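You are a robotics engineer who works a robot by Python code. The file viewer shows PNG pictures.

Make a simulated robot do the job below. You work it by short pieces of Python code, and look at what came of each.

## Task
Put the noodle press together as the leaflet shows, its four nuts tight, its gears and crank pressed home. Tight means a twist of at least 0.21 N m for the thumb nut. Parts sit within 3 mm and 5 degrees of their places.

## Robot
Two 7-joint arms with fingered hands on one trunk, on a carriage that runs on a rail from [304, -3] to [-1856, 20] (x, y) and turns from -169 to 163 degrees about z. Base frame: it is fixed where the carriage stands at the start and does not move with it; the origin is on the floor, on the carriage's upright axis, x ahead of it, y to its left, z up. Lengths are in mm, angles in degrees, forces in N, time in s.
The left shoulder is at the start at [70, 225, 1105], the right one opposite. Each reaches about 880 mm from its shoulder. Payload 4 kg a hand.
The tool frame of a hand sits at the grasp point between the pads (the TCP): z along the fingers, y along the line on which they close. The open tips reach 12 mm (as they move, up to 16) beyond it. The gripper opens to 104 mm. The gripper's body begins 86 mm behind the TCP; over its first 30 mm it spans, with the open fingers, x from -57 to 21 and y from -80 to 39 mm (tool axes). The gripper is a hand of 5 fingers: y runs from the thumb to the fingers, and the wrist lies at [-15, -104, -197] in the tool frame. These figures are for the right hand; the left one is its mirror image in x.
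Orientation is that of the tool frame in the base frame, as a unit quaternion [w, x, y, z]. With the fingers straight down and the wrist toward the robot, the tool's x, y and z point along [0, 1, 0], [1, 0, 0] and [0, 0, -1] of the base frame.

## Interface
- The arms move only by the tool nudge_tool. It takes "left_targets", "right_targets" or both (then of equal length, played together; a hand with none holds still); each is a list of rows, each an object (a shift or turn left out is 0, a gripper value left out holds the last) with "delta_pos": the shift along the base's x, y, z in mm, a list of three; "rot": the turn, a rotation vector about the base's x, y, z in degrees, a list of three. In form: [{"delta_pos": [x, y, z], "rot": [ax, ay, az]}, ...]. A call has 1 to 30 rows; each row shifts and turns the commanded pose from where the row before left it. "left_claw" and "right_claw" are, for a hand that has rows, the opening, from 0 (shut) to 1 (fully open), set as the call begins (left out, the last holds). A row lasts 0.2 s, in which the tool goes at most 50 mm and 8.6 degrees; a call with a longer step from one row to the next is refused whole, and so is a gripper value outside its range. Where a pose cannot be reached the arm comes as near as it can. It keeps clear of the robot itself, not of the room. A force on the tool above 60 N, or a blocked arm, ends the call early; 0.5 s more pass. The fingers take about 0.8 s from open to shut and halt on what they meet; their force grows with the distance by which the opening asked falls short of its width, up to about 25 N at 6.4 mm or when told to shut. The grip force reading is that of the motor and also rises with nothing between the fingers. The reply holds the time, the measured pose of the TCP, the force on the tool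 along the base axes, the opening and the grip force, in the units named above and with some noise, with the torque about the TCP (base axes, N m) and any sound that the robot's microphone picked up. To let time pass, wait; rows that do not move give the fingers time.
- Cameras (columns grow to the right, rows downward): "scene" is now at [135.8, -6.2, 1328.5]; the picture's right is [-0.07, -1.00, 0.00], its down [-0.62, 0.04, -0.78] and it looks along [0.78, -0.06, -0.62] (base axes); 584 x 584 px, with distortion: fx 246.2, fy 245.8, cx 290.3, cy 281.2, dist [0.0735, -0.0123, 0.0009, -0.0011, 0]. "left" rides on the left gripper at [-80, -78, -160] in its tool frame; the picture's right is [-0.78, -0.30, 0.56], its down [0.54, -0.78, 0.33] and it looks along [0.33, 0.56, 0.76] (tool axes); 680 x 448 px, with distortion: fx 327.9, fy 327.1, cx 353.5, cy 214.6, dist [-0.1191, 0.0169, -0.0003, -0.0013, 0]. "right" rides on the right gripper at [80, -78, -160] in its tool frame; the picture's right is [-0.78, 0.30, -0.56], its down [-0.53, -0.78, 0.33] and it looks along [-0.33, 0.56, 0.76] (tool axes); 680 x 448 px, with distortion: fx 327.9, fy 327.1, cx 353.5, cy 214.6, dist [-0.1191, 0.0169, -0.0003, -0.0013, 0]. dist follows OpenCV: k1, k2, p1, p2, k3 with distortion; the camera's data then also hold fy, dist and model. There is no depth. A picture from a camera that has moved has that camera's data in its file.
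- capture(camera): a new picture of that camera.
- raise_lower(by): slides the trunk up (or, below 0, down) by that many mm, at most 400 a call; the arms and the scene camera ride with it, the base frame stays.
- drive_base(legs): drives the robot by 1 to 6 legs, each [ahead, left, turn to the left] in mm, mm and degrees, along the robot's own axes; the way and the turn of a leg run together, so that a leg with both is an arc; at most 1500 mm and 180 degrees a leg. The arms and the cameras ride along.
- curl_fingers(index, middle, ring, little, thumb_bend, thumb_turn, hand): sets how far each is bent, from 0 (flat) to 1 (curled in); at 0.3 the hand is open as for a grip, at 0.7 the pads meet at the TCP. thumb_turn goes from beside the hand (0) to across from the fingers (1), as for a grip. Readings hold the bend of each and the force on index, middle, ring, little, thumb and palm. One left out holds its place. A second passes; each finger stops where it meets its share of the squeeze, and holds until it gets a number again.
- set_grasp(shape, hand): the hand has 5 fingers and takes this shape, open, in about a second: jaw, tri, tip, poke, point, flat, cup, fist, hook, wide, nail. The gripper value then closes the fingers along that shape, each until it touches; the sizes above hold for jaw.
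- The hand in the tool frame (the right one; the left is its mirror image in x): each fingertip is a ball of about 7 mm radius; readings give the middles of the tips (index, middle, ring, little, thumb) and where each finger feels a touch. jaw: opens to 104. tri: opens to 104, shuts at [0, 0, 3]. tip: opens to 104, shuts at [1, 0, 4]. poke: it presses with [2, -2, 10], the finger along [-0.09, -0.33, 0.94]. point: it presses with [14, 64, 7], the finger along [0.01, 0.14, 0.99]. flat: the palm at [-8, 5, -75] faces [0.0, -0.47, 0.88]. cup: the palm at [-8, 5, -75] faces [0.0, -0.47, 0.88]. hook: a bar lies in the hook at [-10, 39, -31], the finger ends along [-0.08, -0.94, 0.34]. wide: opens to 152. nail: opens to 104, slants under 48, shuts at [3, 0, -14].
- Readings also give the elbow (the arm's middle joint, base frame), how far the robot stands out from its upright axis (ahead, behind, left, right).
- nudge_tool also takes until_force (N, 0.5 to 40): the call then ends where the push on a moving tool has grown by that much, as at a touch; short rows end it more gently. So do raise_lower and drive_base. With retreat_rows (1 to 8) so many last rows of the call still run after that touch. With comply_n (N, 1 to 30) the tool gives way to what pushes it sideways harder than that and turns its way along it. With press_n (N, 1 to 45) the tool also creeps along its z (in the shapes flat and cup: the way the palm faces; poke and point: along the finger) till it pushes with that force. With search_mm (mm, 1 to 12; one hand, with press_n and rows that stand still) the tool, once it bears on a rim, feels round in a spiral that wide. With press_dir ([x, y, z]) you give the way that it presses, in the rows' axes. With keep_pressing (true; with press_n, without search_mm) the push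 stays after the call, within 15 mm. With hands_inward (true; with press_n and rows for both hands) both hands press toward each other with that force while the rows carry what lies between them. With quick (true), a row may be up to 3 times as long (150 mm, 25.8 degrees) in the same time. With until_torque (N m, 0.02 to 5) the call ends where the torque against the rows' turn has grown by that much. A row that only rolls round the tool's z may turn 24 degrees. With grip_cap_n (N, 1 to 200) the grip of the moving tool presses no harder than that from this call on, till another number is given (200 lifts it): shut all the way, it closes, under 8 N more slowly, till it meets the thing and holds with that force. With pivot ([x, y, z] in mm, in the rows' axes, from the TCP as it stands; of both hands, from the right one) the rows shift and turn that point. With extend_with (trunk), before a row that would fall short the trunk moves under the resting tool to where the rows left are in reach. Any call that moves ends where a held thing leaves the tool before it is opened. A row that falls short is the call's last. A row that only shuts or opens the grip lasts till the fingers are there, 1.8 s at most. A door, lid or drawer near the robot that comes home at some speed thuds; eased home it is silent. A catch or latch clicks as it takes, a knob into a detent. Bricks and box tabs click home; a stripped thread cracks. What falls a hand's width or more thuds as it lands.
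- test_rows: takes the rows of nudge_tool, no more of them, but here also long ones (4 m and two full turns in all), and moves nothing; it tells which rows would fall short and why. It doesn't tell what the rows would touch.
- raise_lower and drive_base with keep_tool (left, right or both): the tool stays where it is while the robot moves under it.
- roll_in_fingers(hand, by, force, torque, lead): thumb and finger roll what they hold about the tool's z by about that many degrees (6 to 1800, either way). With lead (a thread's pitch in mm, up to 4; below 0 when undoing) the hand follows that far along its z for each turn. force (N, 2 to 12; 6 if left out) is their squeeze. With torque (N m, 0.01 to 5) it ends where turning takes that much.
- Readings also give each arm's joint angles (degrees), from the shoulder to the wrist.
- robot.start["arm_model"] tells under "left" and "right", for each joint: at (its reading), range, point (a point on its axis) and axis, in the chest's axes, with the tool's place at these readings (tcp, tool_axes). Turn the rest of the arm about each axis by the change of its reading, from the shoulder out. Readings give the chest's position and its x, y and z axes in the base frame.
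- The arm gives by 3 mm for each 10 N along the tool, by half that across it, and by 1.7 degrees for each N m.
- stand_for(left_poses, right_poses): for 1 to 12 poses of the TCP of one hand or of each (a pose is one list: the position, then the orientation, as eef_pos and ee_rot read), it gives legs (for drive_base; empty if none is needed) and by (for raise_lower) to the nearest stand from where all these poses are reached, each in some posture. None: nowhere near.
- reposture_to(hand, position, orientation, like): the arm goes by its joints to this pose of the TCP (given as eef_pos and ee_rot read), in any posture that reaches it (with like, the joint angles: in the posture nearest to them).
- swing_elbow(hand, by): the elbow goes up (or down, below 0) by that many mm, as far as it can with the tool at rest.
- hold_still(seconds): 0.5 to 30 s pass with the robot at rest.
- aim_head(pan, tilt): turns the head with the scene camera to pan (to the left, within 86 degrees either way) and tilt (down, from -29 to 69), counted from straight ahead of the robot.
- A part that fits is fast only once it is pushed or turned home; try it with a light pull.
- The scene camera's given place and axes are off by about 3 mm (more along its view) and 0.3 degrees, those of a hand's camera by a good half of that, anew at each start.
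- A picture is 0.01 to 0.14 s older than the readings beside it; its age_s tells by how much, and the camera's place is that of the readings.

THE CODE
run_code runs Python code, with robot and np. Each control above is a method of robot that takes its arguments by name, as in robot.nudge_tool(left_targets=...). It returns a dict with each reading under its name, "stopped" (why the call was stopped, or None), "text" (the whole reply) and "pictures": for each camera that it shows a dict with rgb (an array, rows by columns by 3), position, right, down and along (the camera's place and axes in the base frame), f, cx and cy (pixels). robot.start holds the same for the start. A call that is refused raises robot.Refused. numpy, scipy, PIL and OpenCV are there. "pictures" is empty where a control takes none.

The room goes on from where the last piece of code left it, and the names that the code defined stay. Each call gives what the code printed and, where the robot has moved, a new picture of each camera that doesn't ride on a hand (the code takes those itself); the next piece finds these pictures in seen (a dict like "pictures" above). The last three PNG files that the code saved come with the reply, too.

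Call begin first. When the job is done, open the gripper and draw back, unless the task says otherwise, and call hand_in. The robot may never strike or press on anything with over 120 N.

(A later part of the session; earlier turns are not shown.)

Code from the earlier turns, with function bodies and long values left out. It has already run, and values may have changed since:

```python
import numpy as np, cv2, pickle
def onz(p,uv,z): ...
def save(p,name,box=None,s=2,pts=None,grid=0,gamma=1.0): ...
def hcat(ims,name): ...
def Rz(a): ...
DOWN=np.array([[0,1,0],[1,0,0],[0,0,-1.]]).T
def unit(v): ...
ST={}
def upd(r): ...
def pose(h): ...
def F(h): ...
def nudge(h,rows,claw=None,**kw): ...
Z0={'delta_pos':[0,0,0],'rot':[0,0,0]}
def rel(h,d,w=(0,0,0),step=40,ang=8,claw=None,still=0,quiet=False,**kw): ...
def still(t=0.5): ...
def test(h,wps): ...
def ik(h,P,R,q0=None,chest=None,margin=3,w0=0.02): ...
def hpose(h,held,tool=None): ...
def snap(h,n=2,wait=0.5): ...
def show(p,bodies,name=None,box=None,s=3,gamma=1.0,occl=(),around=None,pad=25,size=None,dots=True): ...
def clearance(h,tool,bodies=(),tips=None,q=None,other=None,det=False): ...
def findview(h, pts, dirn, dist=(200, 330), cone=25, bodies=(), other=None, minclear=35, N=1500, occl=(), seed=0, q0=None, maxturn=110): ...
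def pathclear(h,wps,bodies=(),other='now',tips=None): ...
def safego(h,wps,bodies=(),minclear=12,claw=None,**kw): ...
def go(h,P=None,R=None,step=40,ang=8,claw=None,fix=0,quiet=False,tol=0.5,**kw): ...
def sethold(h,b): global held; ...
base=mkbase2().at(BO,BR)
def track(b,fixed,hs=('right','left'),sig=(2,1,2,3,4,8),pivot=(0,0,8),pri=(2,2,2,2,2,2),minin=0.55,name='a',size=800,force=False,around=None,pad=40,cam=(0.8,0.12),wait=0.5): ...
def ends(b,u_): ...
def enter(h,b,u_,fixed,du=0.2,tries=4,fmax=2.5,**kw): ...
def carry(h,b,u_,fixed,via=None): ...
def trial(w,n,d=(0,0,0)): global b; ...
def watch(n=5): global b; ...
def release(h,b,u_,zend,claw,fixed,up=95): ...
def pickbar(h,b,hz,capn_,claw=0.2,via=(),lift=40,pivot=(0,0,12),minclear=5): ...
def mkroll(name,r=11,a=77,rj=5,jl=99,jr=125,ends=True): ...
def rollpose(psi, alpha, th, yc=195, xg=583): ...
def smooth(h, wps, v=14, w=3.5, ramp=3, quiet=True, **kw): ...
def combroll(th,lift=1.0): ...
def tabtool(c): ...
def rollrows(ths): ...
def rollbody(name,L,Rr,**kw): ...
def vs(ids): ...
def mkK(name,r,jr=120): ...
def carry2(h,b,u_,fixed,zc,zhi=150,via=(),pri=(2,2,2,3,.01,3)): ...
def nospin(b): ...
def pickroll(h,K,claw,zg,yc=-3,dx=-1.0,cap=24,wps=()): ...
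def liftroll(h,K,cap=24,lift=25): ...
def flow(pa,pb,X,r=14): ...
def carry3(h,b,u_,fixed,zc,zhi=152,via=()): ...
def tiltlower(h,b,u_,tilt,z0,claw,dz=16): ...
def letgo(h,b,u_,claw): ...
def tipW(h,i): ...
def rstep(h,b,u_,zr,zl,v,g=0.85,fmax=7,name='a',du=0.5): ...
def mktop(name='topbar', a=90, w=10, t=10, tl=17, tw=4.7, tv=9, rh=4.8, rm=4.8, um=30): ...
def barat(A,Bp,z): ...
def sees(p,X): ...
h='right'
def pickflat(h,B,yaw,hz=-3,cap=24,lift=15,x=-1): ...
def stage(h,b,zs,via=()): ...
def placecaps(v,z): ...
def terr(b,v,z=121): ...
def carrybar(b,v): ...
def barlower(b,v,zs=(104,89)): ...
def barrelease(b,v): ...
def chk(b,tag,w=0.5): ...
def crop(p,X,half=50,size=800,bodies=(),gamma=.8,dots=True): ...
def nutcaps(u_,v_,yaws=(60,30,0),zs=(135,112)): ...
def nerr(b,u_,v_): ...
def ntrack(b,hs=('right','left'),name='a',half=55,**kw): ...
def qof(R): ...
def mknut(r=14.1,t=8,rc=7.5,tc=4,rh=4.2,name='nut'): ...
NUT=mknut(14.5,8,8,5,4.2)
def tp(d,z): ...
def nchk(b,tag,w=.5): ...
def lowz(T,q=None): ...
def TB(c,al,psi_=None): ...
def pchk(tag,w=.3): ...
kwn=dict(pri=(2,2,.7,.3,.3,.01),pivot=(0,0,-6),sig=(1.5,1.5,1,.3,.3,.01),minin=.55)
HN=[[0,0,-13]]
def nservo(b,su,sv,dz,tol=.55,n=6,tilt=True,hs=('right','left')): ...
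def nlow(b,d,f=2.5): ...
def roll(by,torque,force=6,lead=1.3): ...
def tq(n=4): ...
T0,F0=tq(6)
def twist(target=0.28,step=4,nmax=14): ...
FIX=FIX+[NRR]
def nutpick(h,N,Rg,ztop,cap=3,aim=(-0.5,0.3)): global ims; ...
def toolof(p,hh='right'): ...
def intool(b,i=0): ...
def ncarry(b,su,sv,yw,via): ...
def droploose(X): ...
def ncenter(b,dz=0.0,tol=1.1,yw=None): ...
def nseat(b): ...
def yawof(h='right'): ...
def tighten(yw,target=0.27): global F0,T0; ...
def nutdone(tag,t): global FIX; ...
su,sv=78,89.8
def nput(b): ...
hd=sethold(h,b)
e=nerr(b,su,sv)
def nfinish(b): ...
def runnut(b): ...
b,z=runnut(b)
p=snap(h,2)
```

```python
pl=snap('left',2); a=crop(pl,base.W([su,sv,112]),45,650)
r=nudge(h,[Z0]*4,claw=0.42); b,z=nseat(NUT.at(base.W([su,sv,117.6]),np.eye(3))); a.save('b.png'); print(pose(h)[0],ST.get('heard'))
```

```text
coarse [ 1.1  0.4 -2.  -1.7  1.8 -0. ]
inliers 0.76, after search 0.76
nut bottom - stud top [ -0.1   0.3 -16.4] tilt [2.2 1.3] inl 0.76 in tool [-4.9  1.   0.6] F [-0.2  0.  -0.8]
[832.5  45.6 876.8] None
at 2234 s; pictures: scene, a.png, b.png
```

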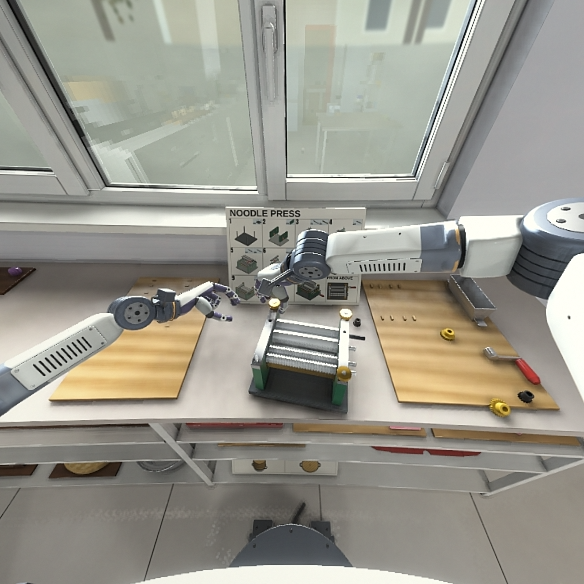

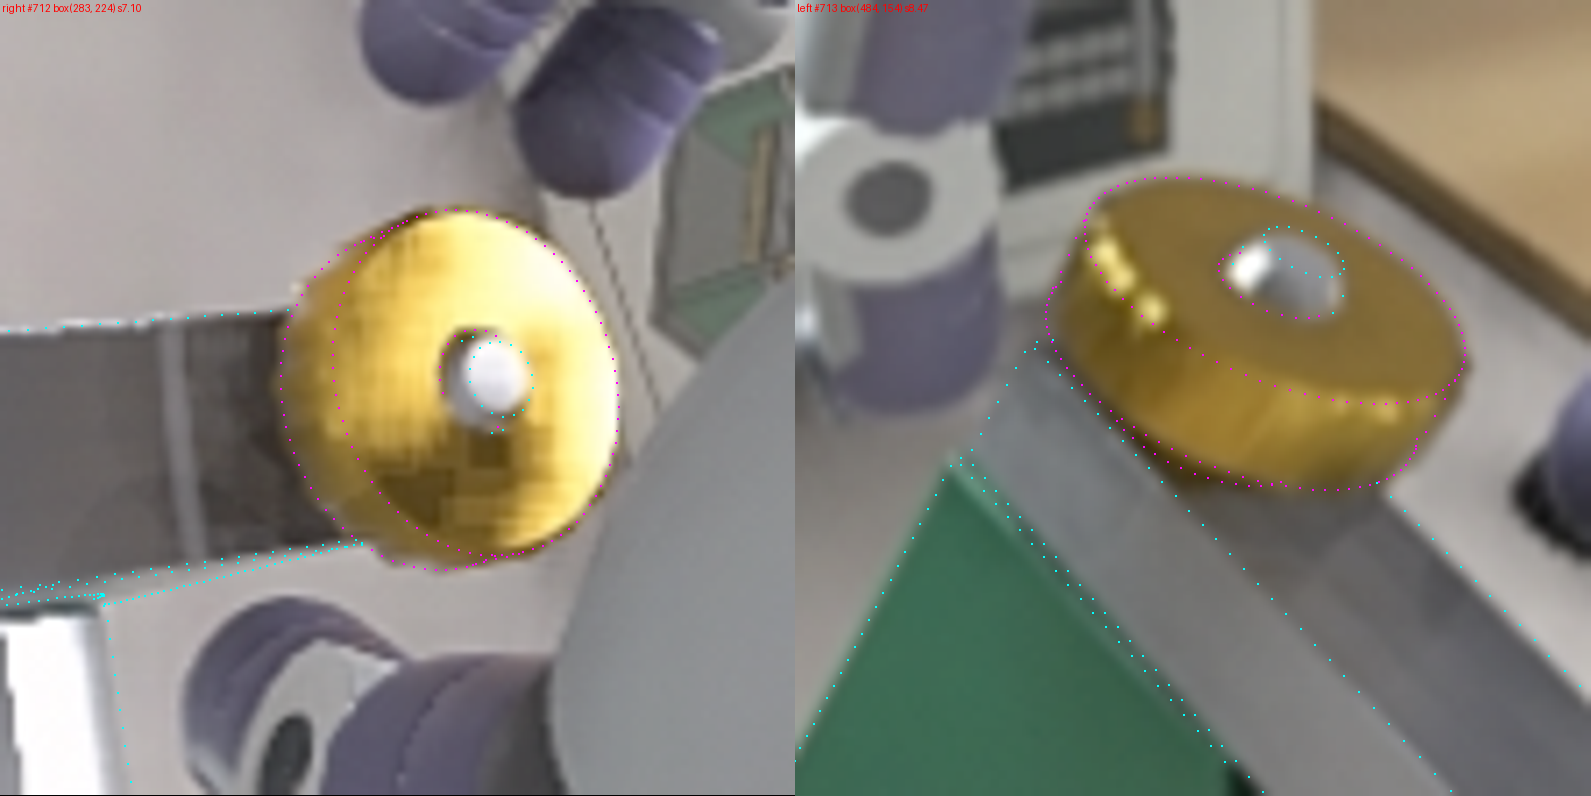

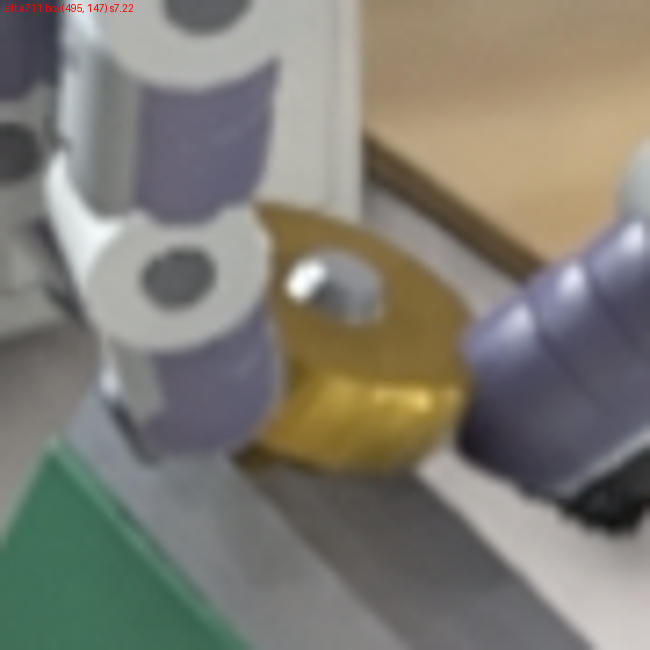

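```python
def twist(target=0.28,step=4,nmax=14):
    log=[]; Fm=np.zeros(3)
    for i in range(nmax):
        d=np.clip(Fm*.12,-.5,.5); d[2]=0
        r=nudge(h,[{'rot':[0,0,-step/2],'delta_pos':(d/2).tolist()}]*2+[Z0]); T,Fm=tq(4); T=T-T0; Fm=Fm-F0
        log.append(T[2])
        print('%2d deg Tz %.3f'%((i+1)*step,T[2]),'F',np.round(Fm,1),'ff',[ST[h+'_finger forces'][k] for k in (0,1,4)],ST.get('heard'))
        if r['stopped'] or T[2]>=target or ST[h+'_finger forces'][4]<2 or np.linalg.norm(Fm)>12 or ST.get('heard'): break
    return log
rel(h,[0,0,14],step=4,quiet=True,until_force=4)
t=tighten(80,0.28)
```

```text
centre err (tool) [ 1.7 -0.3 11.7] 0.62
centre err (tool) [ 1.5  1.  -0.1] 0.59
centre err (tool) [ 0.7  1.  -0.6] 0.67
zero [-0.01  0.    0.02] [ 0.05 -0.12 -0.17]
r P[835.9, 41.1, 877.3] F[-1.1, 0.6, -0.2] T[0.0, -0.01, 0.03] gap 22.4 ff[6.2, 6.2, 0.0, 0.1, 11.6]
[[5.6, 13.9, 4.3], [-6.2, 15.6, 4.3], None, None, [0.4, -13.2, 1.9]]
 4 deg Tz 0.105 F [-1.3 -0.3  0.3] ff [10.8, 9.8, 18.4] None
 8 deg Tz 0.185 F [-1.9  1.7 -1.8] ff [11.7, 8.0, 17.7] None
12 deg Tz 0.200 F [ 0.8 -0.1 -1.2] ff [10.2, 7.6, 18.9] None
16 deg Tz 0.225 F [ 2.3 -0.6 -0.2] ff [10.7, 7.7, 19.5] None
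20 deg Tz 0.260 F [ 2.4 -2.  -0.7] ff [10.1, 7.6, 19.9] None
24 deg Tz 0.285 F [ 3.2 -1.8 -0.7] ff [10.3, 7.5, 19.5] None
held torque [0.01 0.01 0.28] [ 3.2  -1.83 -0.93]
at 2265 s; pictures: scene
```

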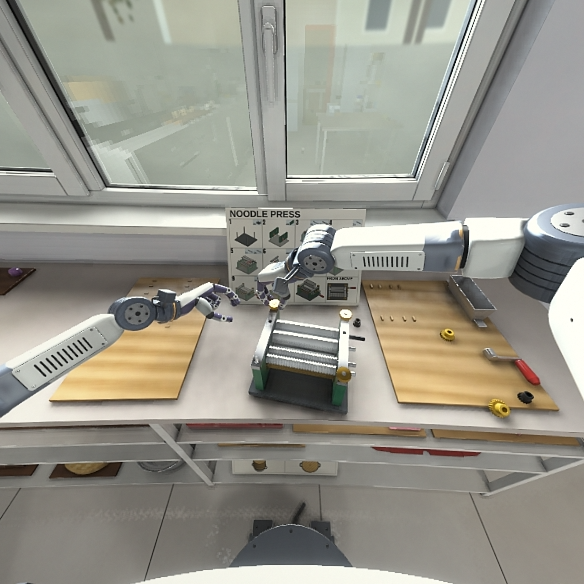

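```python
nutdone('RL',t)
n4=np.array([977,-611,753.5])
safego(h,[(np.array([860,-150,925.]),Rz(40)@DOWN),(np.array([850,-450,900.]),Rz(0)@DOWN)],FIX)
su,sv=-78,89.8; oth=nutcaps(su,sv,yaws=(80,55,30))
pts=base.W([[su,sv,140],[su,sv,100],[su-12,sv+10,104],[su+20,sv,104]]); cand=[]
for dn in ([-0.3,0.8,0.5],[-0.15,0.85,0.4]):
    for seed in (0,1):
        T=findview('left',pts,unit(np.array(dn)),(230,320),12,FIX,None,30,N=700,maxturn=130,seed=seed)
        if T is not None: print('    ->',len(cand),clearance('left',T,FIX,other=oth,det=True)); cand.append(T)
droploose(n4)
for yw in (-40,-25,-10,0):
    q,e=ik(h,n4,Rz(yw)@DOWN,ST[h+'_joint angles']); print(yw,np.round(q),round(e,1),clearance(h,(n4,Rz(yw)@DOWN),FIX,q=q,det=True),test(h,[(n4+[0,0,100],Rz(yw)@DOWN),(n4,Rz(yw)@DOWN)])[:150].split('\n')[0])
```

```text
None
path {'base': 20.6, 'plate': 48.1, 'roller2': 58.0, 'topbar': 35.5, 'nutRL': 22.5, 'topbarR': 48.4, 'nutRR': 36.6} ikerr 0.0 q [ 105.   76. -111.   97.   77.  -49.   26.]
view [704. 189. 829.] rot [-49.  -3. -14.] cam [618. 272. 980.] q [ 18.  79. -46. 121. 113. -14.   3.] {}
    -> 0 {}
view [691. 195. 828.] rot [-37.  -0. -22.] cam [609. 255. 991.] q [ 31.  81. -56. 124.  95. -23.  14.] {}
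    -> 1 {}
view [713. 181. 813.] rot [-57.   5. -18.] cam [655. 290. 960.] q [ 11.  66. -33. 110. 123. -34.  -7.] {'room': 48.6}
    -> 2 {'room': 48.6}
view [702. 187. 813.] rot [-45.   5. -28.] cam [642. 276. 972.] q [ 23.  71. -44. 113. 117. -35.  -9.] {'room': 55.1}
    -> 3 {'room': 55.1}
-40 [  76.   40. -100.   21.   86.  -39.   31.] 0.1 {'room': -1.1, 'hopper': -7.0} every row is in reach
-25 [ 73.  40. -89.  15.  97. -38.  -1.] 0.2 {'room': -1.1, 'hopper': 1.9} every row is in reach
-10 [ 73.  38. -92.   7. 120. -40. -32.] 7.0 {'room': -1.1, 'hopper': 12.0} right hand would fall short: row 2 (row 2: the arm is stretched; short by 49.0 mm and 0.0 degrees; the last pose is in reach with the trunk moved by -
0 [ 73.  39. -90.   7. 126. -43. -47.] 14.6 {'room': -1.1, 'hopper': 15.3} right hand would fall short: row 1, 2 (row 1: the arm is stretched; short by 6.0 mm and 0.0 degrees; the last pose is in reach with the trunk moved by
at 2272 s; pictures: scene
```

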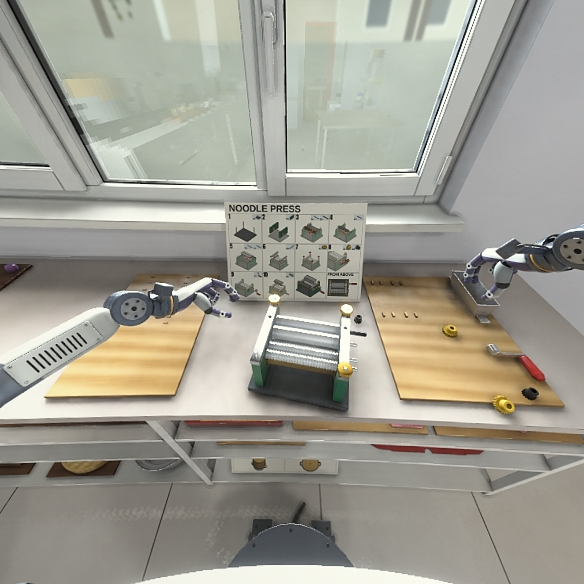

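```python
VL5=cand[1]
safego('left',[(np.array([760,220,930.]),Rz(-45)@DOWN)],FIX); safego(h,[(np.array([850,-500,970.]),Rz(-5)@DOWN)],FIX)
rr=robot.drive_base(legs=[[30,0,0]]); upd(rr); print(rr['stopped'],ST['robot x, y, heading'])
rr=robot.raise_lower(by=-80); upd(rr); print(rr['stopped'],ST['chest position'])
for yw in (-10,0,5):
    q,e=ik(h,n4,Rz(yw)@DOWN,ST[h+'_joint angles']); print(yw,np.round(q),round(e,1),clearance(h,(n4,Rz(yw)@DOWN),FIX,q=q,det=True),test(h,[(n4+[0,0,100],Rz(yw)@DOWN),(n4,Rz(yw)@DOWN)])[:150].split('\n')[0])
safego(h,[(n4+[-10,-25,110],Rz(-5)@DOWN)],FIX); pa=snap(h,3); save(pa,'a',s=2)
```

```text
path {} ikerr 0.0 q [ 62.  66. -54. 120.  83. -68.   5.]
path {} ikerr 0.0 q [ 108.   78. -101.   90.   82.  -61.   20.]
None [299.8, -4.6, 0.2]
None [300.2, -2.8, 1030.3]
-10 [ 82.  56. -92.  40.  99. -44.  -9.] 0.0 {'room': -1.1, 'hopper': 12.0} every row is in reach
0 [ 79.  54. -84.  32. 106. -49. -29.] 0.1 {'room': -1.1, 'hopper': 15.3} every row is in reach
5 [ 78.  51. -80.  26. 108. -53. -39.] 0.1 {'room': -1.1, 'hopper': 11.4} every row is in reach
path {'hopper': 53.8} ikerr 0.0 q [ 95.  57. -94.  34. 104. -57. -21.]
at 2280 s; pictures: scene, a.png
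```

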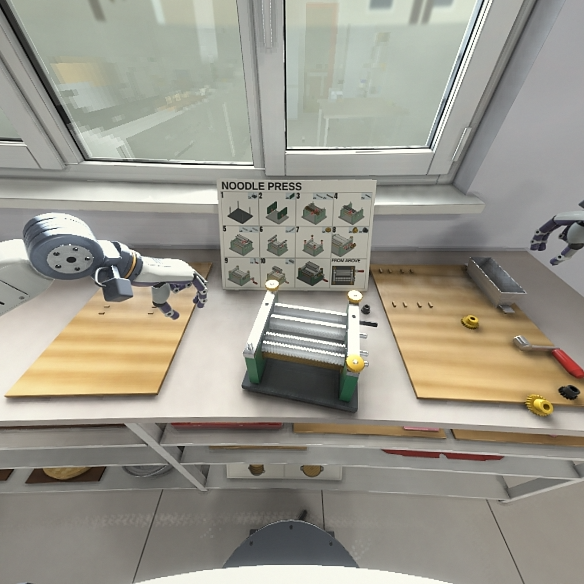

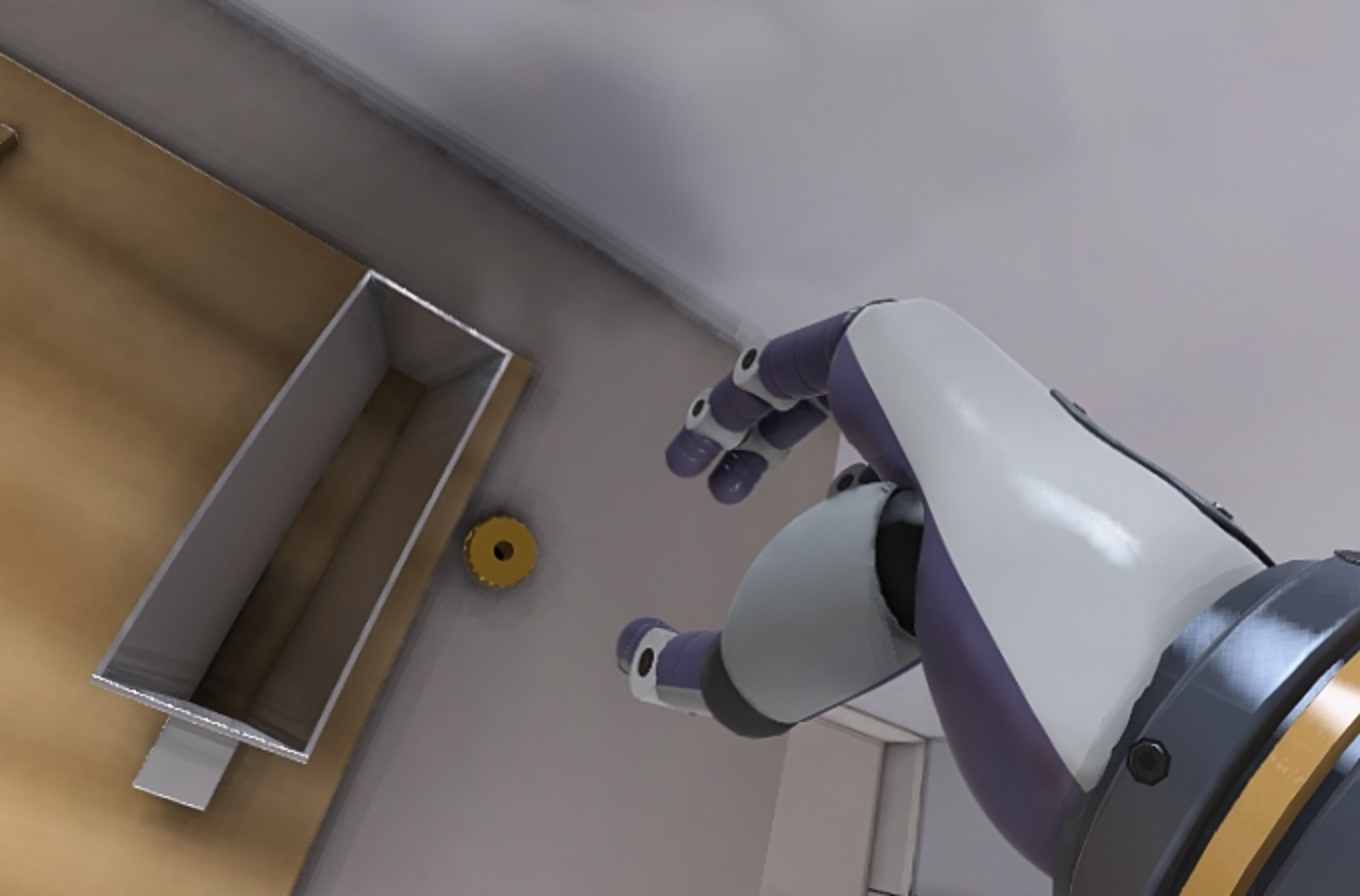

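```python
N=track(NUT.at(n4,np.eye(3)),[],hs=(h,),name=None,**kwn); print(N.O,N.score)
print('board edge',onz(pa,(266,181),750.5),onz(pa,(146,447),750.5))
print('rim',[np.round(onz(pa,uv,805.5),1) for uv in ((186,135),(256.5,177),(153,381.5),(46,340))])
HP1=pa
```

```text
[ 976.46 -610.88  753.47] 0.7790697674418605
board edge [1066.04 -589.55  750.5 ] [ 839.84 -588.95  750.5 ]
rim [array([1032.2, -517.3,  805.5]), array([1030.7, -574.4,  805.5]), array([ 883.1, -571.4,  805.5]), array([ 884.7, -514.2,  805.5])]
at 2281 s; pictures: scene
```

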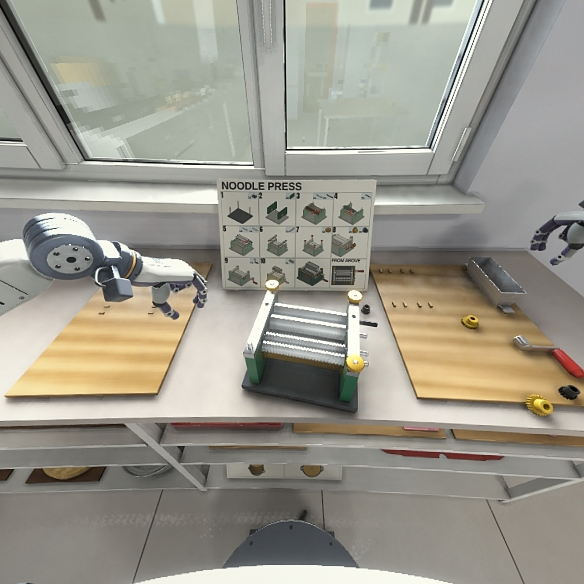

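```python
safego(h,[(N.O+[0,-8,60],Rz(-5)@DOWN)],FIX,minclear=8)
b=nutpick(h,N,Rz(-5)@DOWN,753.4,aim=(-1.2,0.5))
```

```text
path {'hopper': 28.3, 'room': 58.9} ikerr 0.0 q [ 89.  56. -92.  37. 103. -52. -19.]
off [0.4 1.  2.2] 0.71
touch at 752.0 False [ 0.7 -0.3  2.7]
closed in tool [-2.3 -0.1 -1. ] tilt [-3.8 -0.2] 0.69 gap 21.1 ff [1.3, 3.2, 6.0] touch [[7.2, 8.9, 4.6], [-6.6, 11.7, 5.6], [2.1, -19.5, 7.0]]
up in tool [-2.7 -1.  -0.8] tilt [-4.6  0.9] 0.69 gap 21.2 ff [1.7, 2.5, 3.9] touch [[6.7, 11.3, 4.5], [-4.6, 11.7, 4.5], [0.6, -17.0, 2.8]]
[[8.8, 15.9, 3.6], [-7.6, 16.8, 4.1], [0.0, -22.3, 2.4]] [-1.84 -0.61  1.2 ]
at 2294 s; pictures: scene, a.png
```

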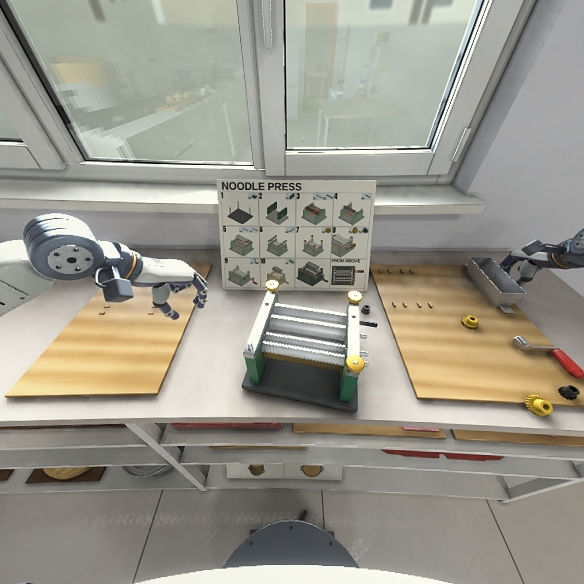

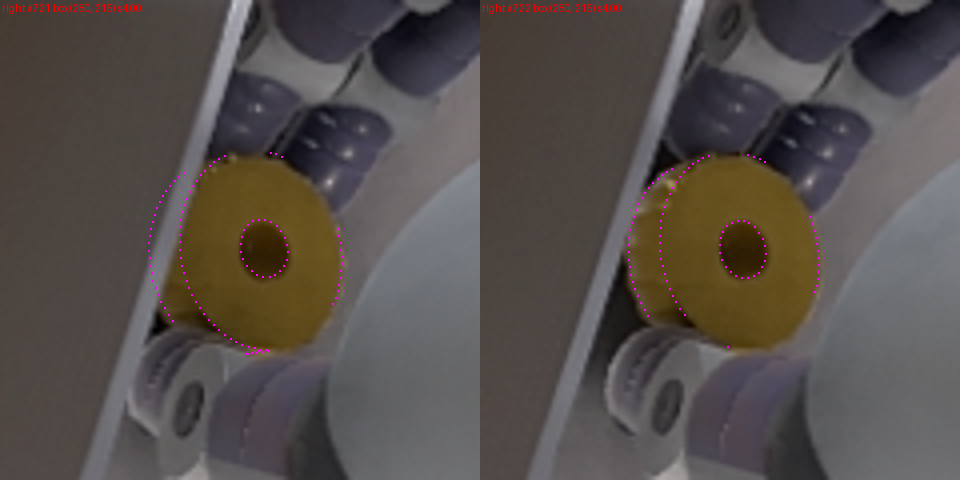

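```python
hd=sethold(h,b); wps=[(np.array([950,-628,772.]),Rz(-5)@DOWN),(np.array([830,-625,800.]),Rz(-5)@DOWN),(np.array([790,-400,800.]),Rz(15)@DOWN),(np.array([800,-330,772.]),Rz(20)@DOWN)]
print(pathclear(h,wps,FIX),test(h,wps)[:30])
r=smooth(h,wps,v=13,w=3); assert not r['stopped']
r=rel(h,[0,0,-13],step=1,until_force=3); N=NUT.at(hpose(h,hd)[0],np.eye(3)); r=nudge(h,[Z0]*3,claw=0.42); rel(h,[0,0,30],step=8,quiet=True)
rr=robot.raise_lower(by=80); upd(rr); rr=robot.drive_base(legs=[[-32,0,0]]); upd(rr); print(rr['stopped'],ST['robot x, y, heading'])
safego('left',[(VL5[0]+[0,0,90],VL5[1]),VL5],FIX,minclear=20)
safego(h,[(np.array([N.O[0],N.O[1],810.]),Rz(35)@DOWN)],FIX)
N=track(NUT.at([N.O[0],N.O[1],762.5],np.eye(3)),[],hs=(h,),name=None,**kwn); print(N.O,N.score); assert N.score>.55
b=nutpick(h,N,Rz(35)@DOWN,762.4,aim=(-1.0,0.5))
```

```text
path {'room': 9.4, 'hopper': 17.9, 'rightparts': 9.4} ikerr 0.0 q [ 84.  81. -95. 118.  69. -46.  25.]
(9.4, 0.006118587587691735) every row is in reach
right fi
r P[898.4, -626.2, 784.3] F[0.6, 0.7, -0.5] T[0.02, -0.02, 0.0] gap 7.7 ff[0.0, 0.1, 0.0, 0.0, 0.1]
   STOP=stopped in row 8 (right hand): the held thing left the tool; the commanded pose is now the measured one :: 
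Traceback (most recent call last):
  File "code323", line 3, in <module>
    r=smooth(h,wps,v=13,w=3); assert not r['stopped']
                                     ^^^^^^^^^^^^^^^^
AssertionError
at 2298 s; pictures: scene
```

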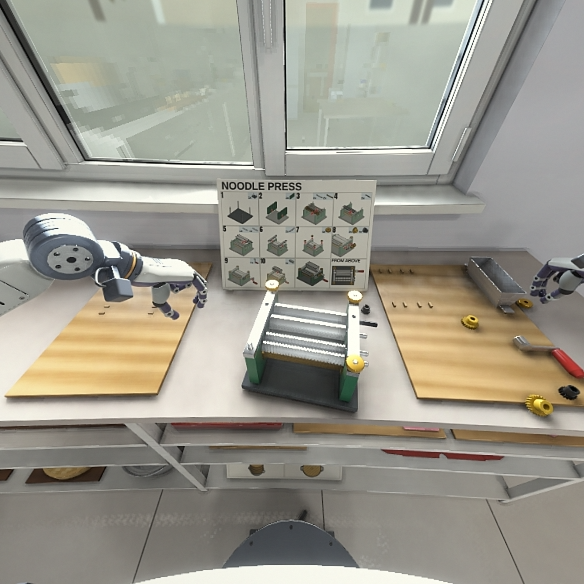

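```python
print(r['text'][r['text'].find('right_eef'):][:900])
r=nudge(h,[Z0]*3,claw=0.42); print(ST.get('heard')); rel(h,[0,0,40],step=10,quiet=True); pa=snap(h,3); save(pa,'a',s=2)
```

```text
right_eef_pos: [898.4, -626.2, 784.3]
right_ee_rot: [0.0, 0.736, 0.677, -0.001]
right_wrist_force: [0.6, 0.7, -0.5]
right_torque: [0.02, -0.02, 0.0]
right_finger_gap: 7.7
right_grasp_force: 0.0
right_shape: tri
right_bend: [0.67, 0.68, 0.95, 0.96, 0.65, 1.0]
right_finger forces: [0.0, 0.1, 0.0, 0.0, 0.1, 0.0]
right_fingertips: [[8.6, 10.4, 3.9], [-8.4, 9.7, 5.0], [-25.6, -7.0, -55.9], [-36.9, -8.5, -61.4], [-0.6, -13.9, 2.7]]
right_joint angles: [87.1, 73.8, -95.3, 61.8, 99.1, -45.9, -9.9]
right_elbow: [486.7, -546.8, 1023.3]
right joints allow a turn about the tool's z of: [120.0, -40.0]
trunk travel left (down, up): [-526.0, 414.0]
robot x, y, heading: [300.0, -4.6, 0.2]
stands out: [644.0, 2379.0, 607.0, 690.0]
chest position: [302.3, -3.5, 1031.8]
chest axes: [[1.0, 0.0028, -0.0006], [-0.0028, 1.0, -0.0001], [0.0006, 0.0001, 1.0]]
head pan, tilt: [0.0, 42.0]
stopped in row 8 (right h
None
at 2301 s; pictures: scene, a.png
```

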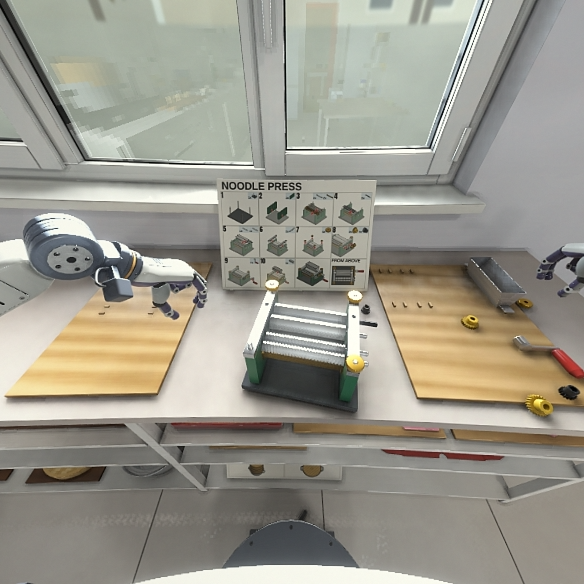

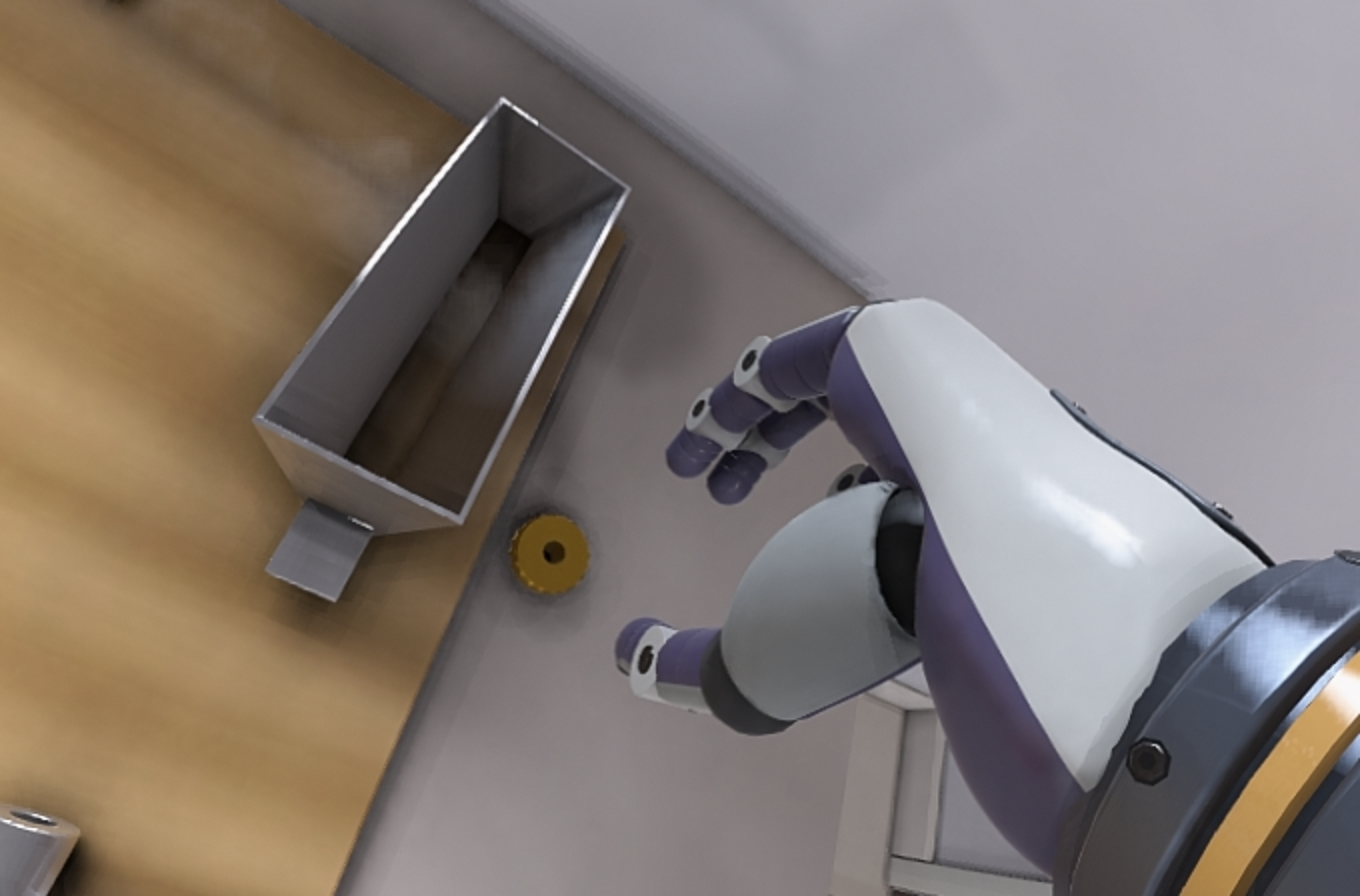

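```python
Xn=onz(pa,(277,276),753.4); N=track(NUT.at(Xn,np.eye(3)),[],hs=(h,),name=None,**kwn); print(N.O,N.score)
def nutreach(h,N,Rg,ztop,aim=(-1.2,0.5)):
    N=NUT.at([N.O[0],N.O[1],ztop],np.eye(3)); off=Rg@[aim[0],aim[1],0]
    go(h,N.O+[0,0,28],Rg,step=10,claw=0.42,quiet=True); go(h,N.O-off+[0,0,12],Rg,step=4,fix=1,until_force=4,quiet=True)
    b=track(N,[],hs=(h,),name=None,**kwn); assert b.score>.5,b.score
    go(h,b.O-off+[0,0,4],Rg,step=3,until_force=4,quiet=True)
    for i in range(3):
        b=track(b.at([b.O[0],b.O[1],ztop],np.eye(3)),[],hs=(h,),name=None,**kwn); e=intool(b)-[aim[0],aim[1],0]; print('off',np.round(e,1),'%.2f'%b.score)
        if abs(e[0])<1.1 and abs(e[1])<2: break
        rel(h,Rg@[e[0]*.6,e[1]*.6,0],step=2,quiet=True,until_force=4)
    r=rel(h,[0,0,ztop-4-pose(h)[0][2]],step=1,until_force=3,quiet=True); print('touch at',pose(h)[0][2],bool(r['stopped']),F(h))
    rel(h,[0,0,0.8],step=1,quiet=True); return b
def fixgrip(c,lo=5,hi=10,n=5,k=4):
    for i in range(n):
        nudge(h,[Z0]*2,claw=c+0.07,grip_cap_n=200); nudge(h,[Z0]*4,claw=c); still(.6); f=ST[h+'_finger forces']; print('claw %.3f'%c,'gap',ST[h+'_finger_gap'],f,ST[h+'_grasp_force'])
        if lo<=f[k]<=hi: return c
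        c+=np.clip((f[k]-(lo+hi)/2)/3.5,-1.5,1.5)/104
    return None
b=nutreach(h,N,Rz(-5)@DOWN,753.4); cl=fixgrip(0.225,n=6); ims=[]; b=nchk(b,'closed'); hcat(ims,'a')
```

```text
[ 903.06 -613.24  753.29] 0.7011494252873564
off [-0.  -0.6  6.4] 0.82
r P[904.3, -613.4, 751.9] F[0.4, -0.6, -0.3] T[0.03, -0.01, 0.0] gap 43.6 ff[0.2, 0.1, 0.1, 0.0, 0.1]
   STOP=stopped in row 10 (right hand) by asked force :: 
touch at 751.9 True [ 0.4 -0.6 -0.3]
claw 0.225 gap 24.2 [2.5, 2.7, 0.1, 0.0, 4.7, 0.0] 4.6
claw 0.217 gap 23.6 [4.1, 2.5, 0.0, 0.1, 6.4, 0.1] 4.7
closed in tool [ 0.6  1.5 -0.4] tilt [-3.6  0.1] 0.86 gap 23.2 ff [2.6, 1.3, 3.5] touch [[8.0, 14.1, 3.7], [-5.7, 14.3, 4.1], [1.5, -12.6, 3.1]]
at 2317 s; pictures: scene, a.png
```

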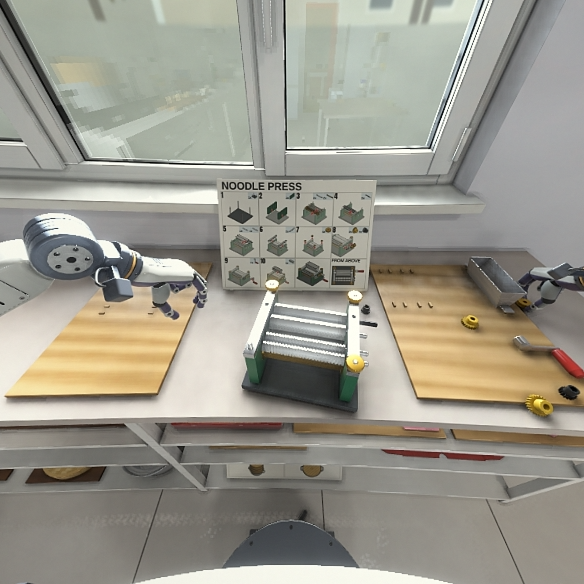

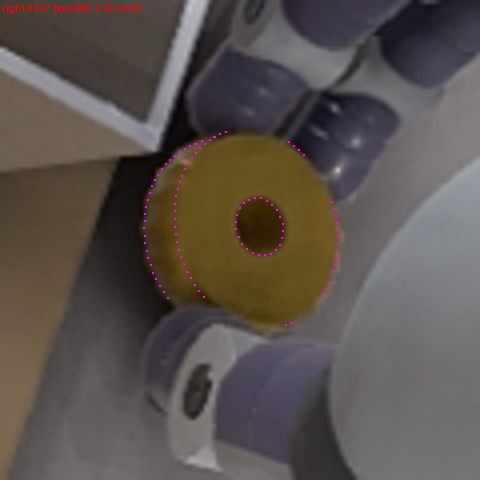

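```python
def ffl(): f=ST[h+'_finger forces']; return '%.1f/%.1f/%.1f g%.1f m%.1f'%(f[0],f[1],f[4],ST[h+'_finger_gap'],ST[h+'_grasp_force'])
r=rel(h,[0,-1,3],step=1.5,quiet=True); out=[ffl()]
for i in range(14): nudge(h,[Z0]); out.append('%.1f '%ST['t']+ffl())
print('\n'.join(out))
r=smooth(h,[(np.array([900,-650,756.]),Rz(-5)@DOWN)],v=8); print(r['stopped'],ffl())
```

```text
3.7/2.3/5.9 g22.6 m4.3
2319.2 1.1/0.6/1.4 g24.1 m0.8
2319.9 4.6/2.7/7.0 g23.7 m6.8
2320.7 3.0/1.6/3.9 g22.8 m3.8
2321.4 2.7/1.2/3.6 g23.2 m3.2
2322.2 2.0/1.0/2.8 g23.5 m3.9
2322.5 2.1/0.9/2.8 g23.5 m3.7
2322.8 2.2/0.9/2.8 g23.5 m3.8
2323.1 2.2/0.9/2.8 g23.5 m3.8
2323.4 2.1/0.9/2.7 g23.5 m3.6
2323.7 2.0/0.8/2.8 g23.5 m4.1
2324.0 2.0/0.9/2.8 g23.5 m3.5
2324.3 2.0/0.8/2.7 g23.5 m3.6
2324.6 2.1/0.9/2.8 g23.5 m3.5
2324.9 2.1/0.9/2.7 g23.5 m3.5
None 2.1/1.0/2.8 g23.5 m3.7
at 2327 s; pictures: scene
```

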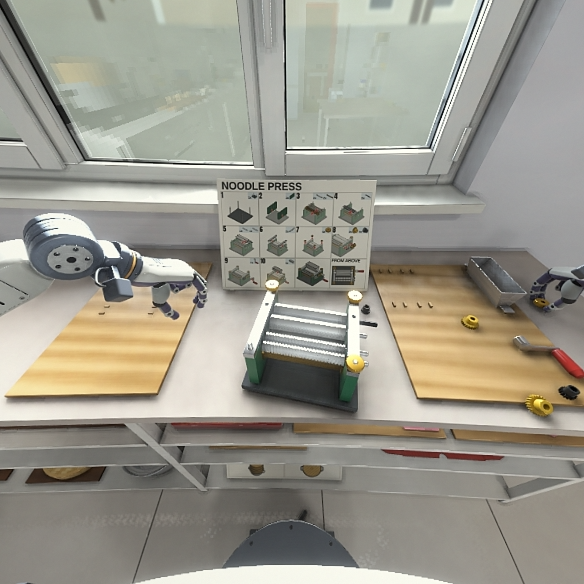

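```python
r=rel(h,[0,0,-5],step=1,until_force=3); nudge(h,[Z0]*3,claw=0.36); rel(h,[0,0,0.8],step=1,quiet=True); print(pose(h)[0])
nudge(h,[Z0]*3,claw=0,grip_cap_n=13); out=[]
for i in range(8): nudge(h,[Z0]); out.append('%.1f '%ST['t']+ffl())
ims=[]; b=NUT.at(pose(h)[0]+pose(h)[1]@[-1,0.5,0],np.eye(3)); b=nchk(b,'closed'); hd=sethold(h,b)
r=rel(h,[0,0,3],step=1.5,quiet=True); out.append('up '+ffl())
for i in range(12): nudge(h,[Z0]); out.append('%.1f '%ST['t']+ffl())
print('\n'.join(out)); b=nchk(b.at(*hpose(h,hd)),'up'); hcat(ims,'a')
```

```text
r P[900.5, -650.7, 752.8] F[-0.4, 0.6, 0.6] T[0.03, 0.0, 0.01] gap 23.5 ff[2.1, 0.9, 0.1, 0.1, 2.9]
[ 899.6 -649.7  751.6]
closed in tool [-0.5  2.   0. ] tilt [-3.1 -0.1] 0.80 gap 21.6 ff [6.0, 7.6, 12.1] touch [[7.8, 13.2, 2.7], [-6.3, 12.8, 3.6], [-0.2, -12.9, 2.5]]
2332.1 5.8/5.3/11.7 g21.5 m13.1
2332.4 5.7/5.4/11.7 g21.5 m13.0
2332.7 5.7/5.5/11.7 g21.5 m12.5
2333.0 5.7/5.4/11.7 g21.5 m13.1
2333.3 5.7/5.4/11.7 g21.5 m13.6
2333.6 5.6/5.4/11.7 g21.5 m13.2
2333.9 5.8/5.3/11.6 g21.5 m13.3
2334.3 5.7/6.4/11.9 g21.4 m13.1
up 5.9/6.6/11.6 g20.1 m13.6
2336.0 5.9/6.6/11.6 g20.1 m13.4
2336.3 5.9/6.6/11.7 g20.1 m12.9
2336.6 5.8/6.5/11.6 g20.1 m12.2
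2336.9 5.8/6.6/11.6 g20.1 m13.4
2337.2 6.0/6.4/11.6 g20.0 m13.0
2337.5 6.2/6.2/11.7 g19.9 m12.9
2337.8 6.1/6.3/11.7 g19.9 m13.3
2338.1 6.1/6.3/11.7 g19.9 m13.0
2338.4 6.1/6.2/11.7 g19.9 m13.4
2338.7 6.1/6.3/11.7 g19.9 m13.6
2339.0 6.2/6.3/11.7 g19.9 m12.8
2339.3 6.1/6.2/11.7 g19.9 m13.6
up in tool [1.6 1.  0.5] tilt [-5.1  0.3] 0.90 gap 19.9 ff [6.0, 6.3, 11.7] touch [[8.1, 13.3, 4.5], [-5.4, 13.2, 3.9], [1.6, -13.0, 2.9]]
at 2340 s; pictures: scene, a.png
```

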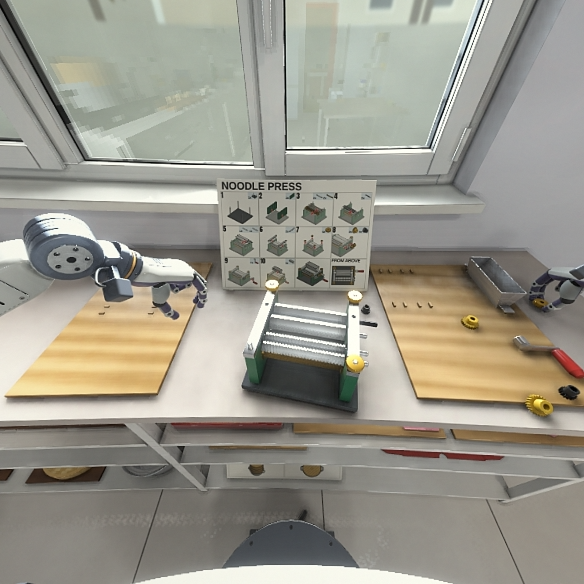

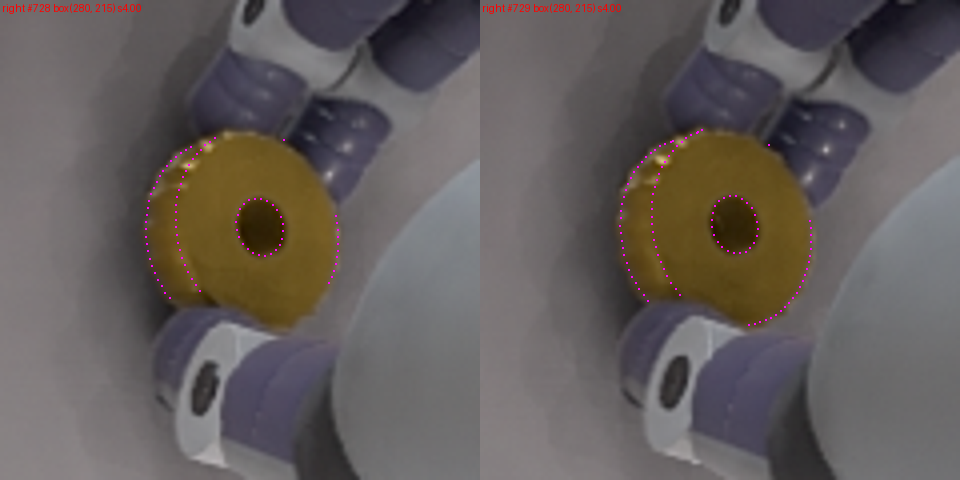

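```python
ims=[]; Rg=Rz(-5)@DOWN
for i in range(12):
    hd=sethold(h,b); T=np.array([790,-655,765.]) if i%2==0 else np.array([935,-650,756.])
    r=smooth(h,[(T,Rg)],v=14,w=3); print(i,ffl(),r['stopped'])
    if r['stopped']: break
    b=b.at(*hpose(h,hd))
    if i%3==2:
        b=nchk(b,'seg %d'%i)
        if b.score<.6 or abs(intool(b)[2]-0.5)>3: break
hcat(ims,'a')
```

```text
0 6.1/6.4/11.6 g19.9 m13.4 None
1 6.1/6.0/11.5 g19.3 m12.7 None
2 6.6/4.6/11.3 g19.8 m13.0 None
seg 2 in tool [0.5 0.6 0.3] tilt [-5.8  0.9] 0.91 gap 19.8 ff [6.4, 4.6, 11.3] touch [[8.4, 13.0, 3.7], [-6.7, 12.6, 3.9], [0.2, -13.3, 3.4]]
3 6.2/5.2/11.3 g19.5 m13.1 None
4 7.6/5.1/12.2 g20.5 m13.0 None
5 6.7/6.8/12.1 g20.5 m13.2 None
seg 5 in tool [-0.5  0.5 -0.1] tilt [-4.5  0.8] 0.80 gap 20.5 ff [6.7, 6.8, 12.1] touch [[7.9, 12.9, 2.7], [-6.1, 12.3, 3.9], [0.0, -13.7, 3.0]]
6 7.1/5.3/11.8 g20.5 m12.3 None
7 7.1/5.4/11.9 g21.2 m12.7 None
8 7.2/5.2/11.7 g21.2 m12.9 None
seg 8 in tool [1.1 0.1 0.2] tilt [-5.2 -0.1] 0.96 gap 21.2 ff [7.2, 5.3, 11.7] touch [[7.6, 12.7, 2.7], [-5.9, 12.3, 3.9], [0.3, -13.5, 3.3]]
9 7.3/5.5/11.6 g21.2 m12.5 None
10 7.1/5.5/11.5 g20.5 m13.0 None
11 7.5/5.0/11.4 g20.5 m12.6 None
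seg 11 in tool [ 0.9  0.1 -0. ] tilt [-5.3  0.8] 0.85 gap 20.5 ff [7.4, 5.0, 11.4] touch [[8.2, 13.5, 2.9], [-6.3, 12.6, 4.5], [1.2, -14.5, 3.0]]
at 2381 s; pictures: scene, a.png
```

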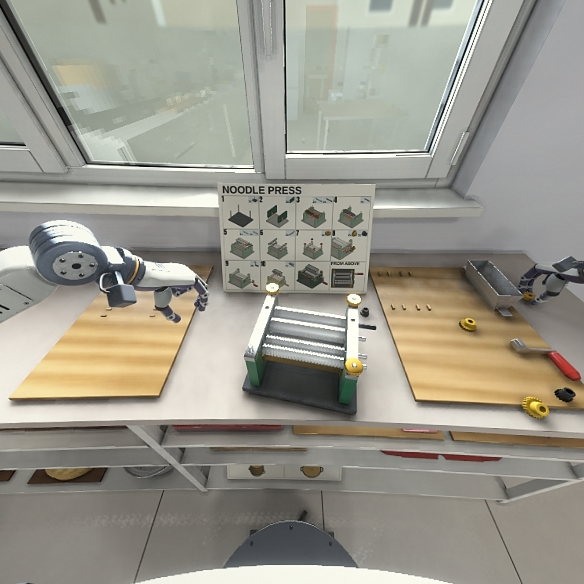

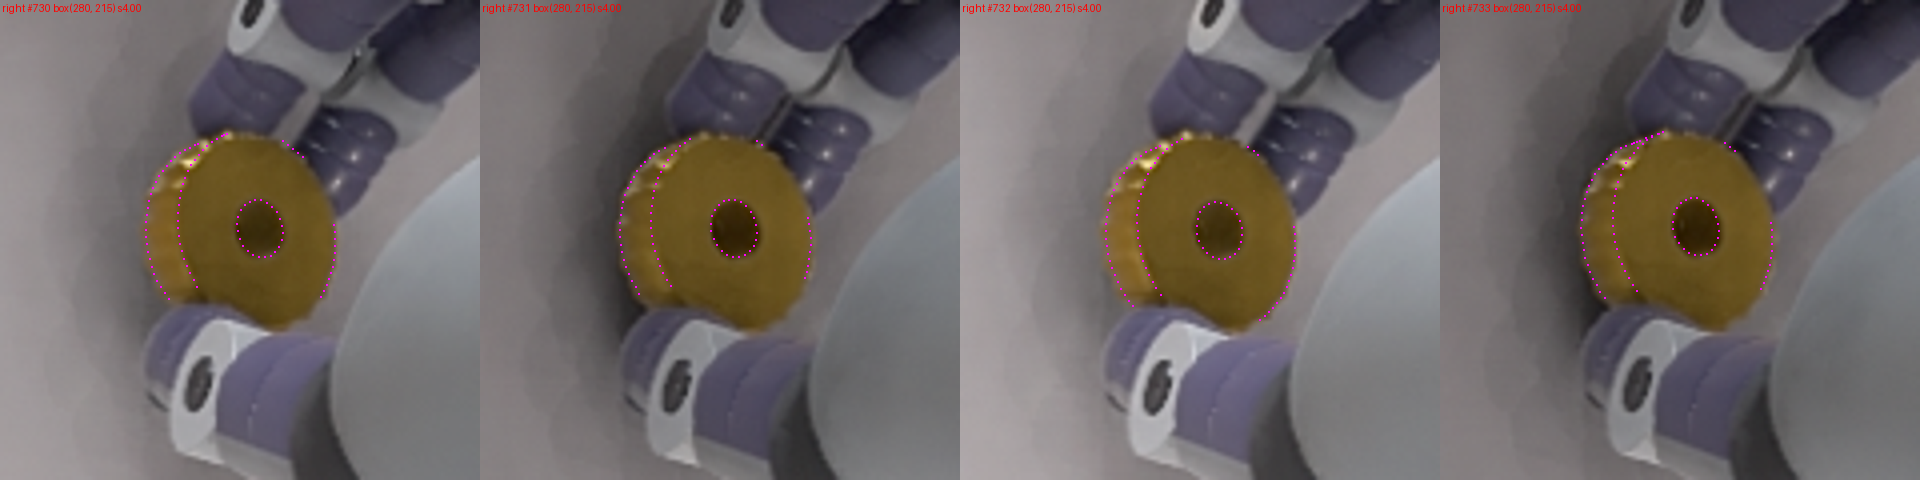

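```python
hd=sethold(h,b); wps=[(np.array([830,-635,798.]),Rz(-5)@DOWN),(np.array([790,-400,798.]),Rz(15)@DOWN),(np.array([800,-330,772.]),Rz(20)@DOWN)]
print(pathclear(h,wps,FIX),test(h,wps)[:30])
r=smooth(h,wps,v=13,w=3); assert not r['stopped']
r=rel(h,[0,0,-13],step=1,until_force=3); N=NUT.at(hpose(h,hd)[0],np.eye(3)); r=nudge(h,[Z0]*3,claw=0.42); rel(h,[0,0,30],step=8,quiet=True)
rr=robot.raise_lower(by=80); upd(rr); rr=robot.drive_base(legs=[[-32,0,0]]); upd(rr); print(rr['stopped'],ST['robot x, y, heading'],ST['chest position'])
safego('left',[(VL5[0]+[0,0,90],VL5[1]),VL5],FIX,minclear=20)
safego(h,[(np.array([N.O[0],N.O[1],810.]),Rz(35)@DOWN)],FIX)
N=track(NUT.at([N.O[0],N.O[1],762.5],np.eye(3)),[],hs=(h,),name=None,**kwn); print(N.O,N.score); assert N.score>.55
b=nutreach(h,N,Rz(35)@DOWN,762.4,aim=(-1.0,0.5))
nudge(h,[Z0]*8,claw=0,grip_cap_n=13); ims=[]; b=nchk(b,'closed'); hd=sethold(h,b); rel(h,[0,0,6],step=2,quiet=True); b=nchk(b.at(*hpose(h,hd)),'up',2); hcat(ims,'a')
```

```text
path {'room': 12.3, 'rightparts': 7.3, 'hopper': 15.6} ikerr 0.0 q [ 67.  80. -78. 118.  67. -48.  25.]
(7.3, 0.005865947910486929) every row is in reach
right fi
r P[799.9, -330.1, 763.0] F[-0.1, 0.4, -0.3] T[0.0, -0.01, 0.0] gap 20.1 ff[7.0, 5.5, 0.1, 0.0, 11.5]
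   STOP=stopped in row 13 (right hand) by asked force :: 
None [269.8, -1.3, 0.2] [269.6, -2.6, 1117.5]
path {} ikerr 0.0 q [ 35.  80. -60. 124.  95. -21.  13.]
path {'room': 55.5} ikerr 0.0 q [ 63.  74. -77. 105.  83. -43.  -5.]
[ 800.74 -328.49  762.46] 0.8275862068965517
off [ 1.9 -1.2  4.4] 0.80
off [ 1.3 -0.2  2.9] 0.80
off [ 0.2 -0.5  3.4] 0.84
r P[801.5, -326.2, 762.6] F[-0.4, -0.4, -0.2] T[0.0, 0.02, -0.01] gap 43.6 ff[0.0, 0.0, 0.1, 0.1, 0.0]
   STOP=stopped in row 7 (right hand) by asked force :: 
touch at 762.6 True [-0.4 -0.4 -0.2]
closed in tool [-2.5 -1.8  0.6] tilt [-2.5  1. ] 0.93 gap 20.0 ff [4.8, 5.4, 10.5] touch [[6.2, 10.1, 3.9], [-7.3, 11.8, 3.9], [0.0, -15.1, 3.3]]
up in tool [-2.6 -0.2  0.1] tilt [-4.3  0.8] 0.89 gap 20.0 ff [4.8, 5.3, 10.4] touch [[5.8, 9.6, 3.8], [-8.1, 10.8, 3.9], [0.1, -15.3, 2.6]]
at 2419 s; pictures: scene, a.png
```

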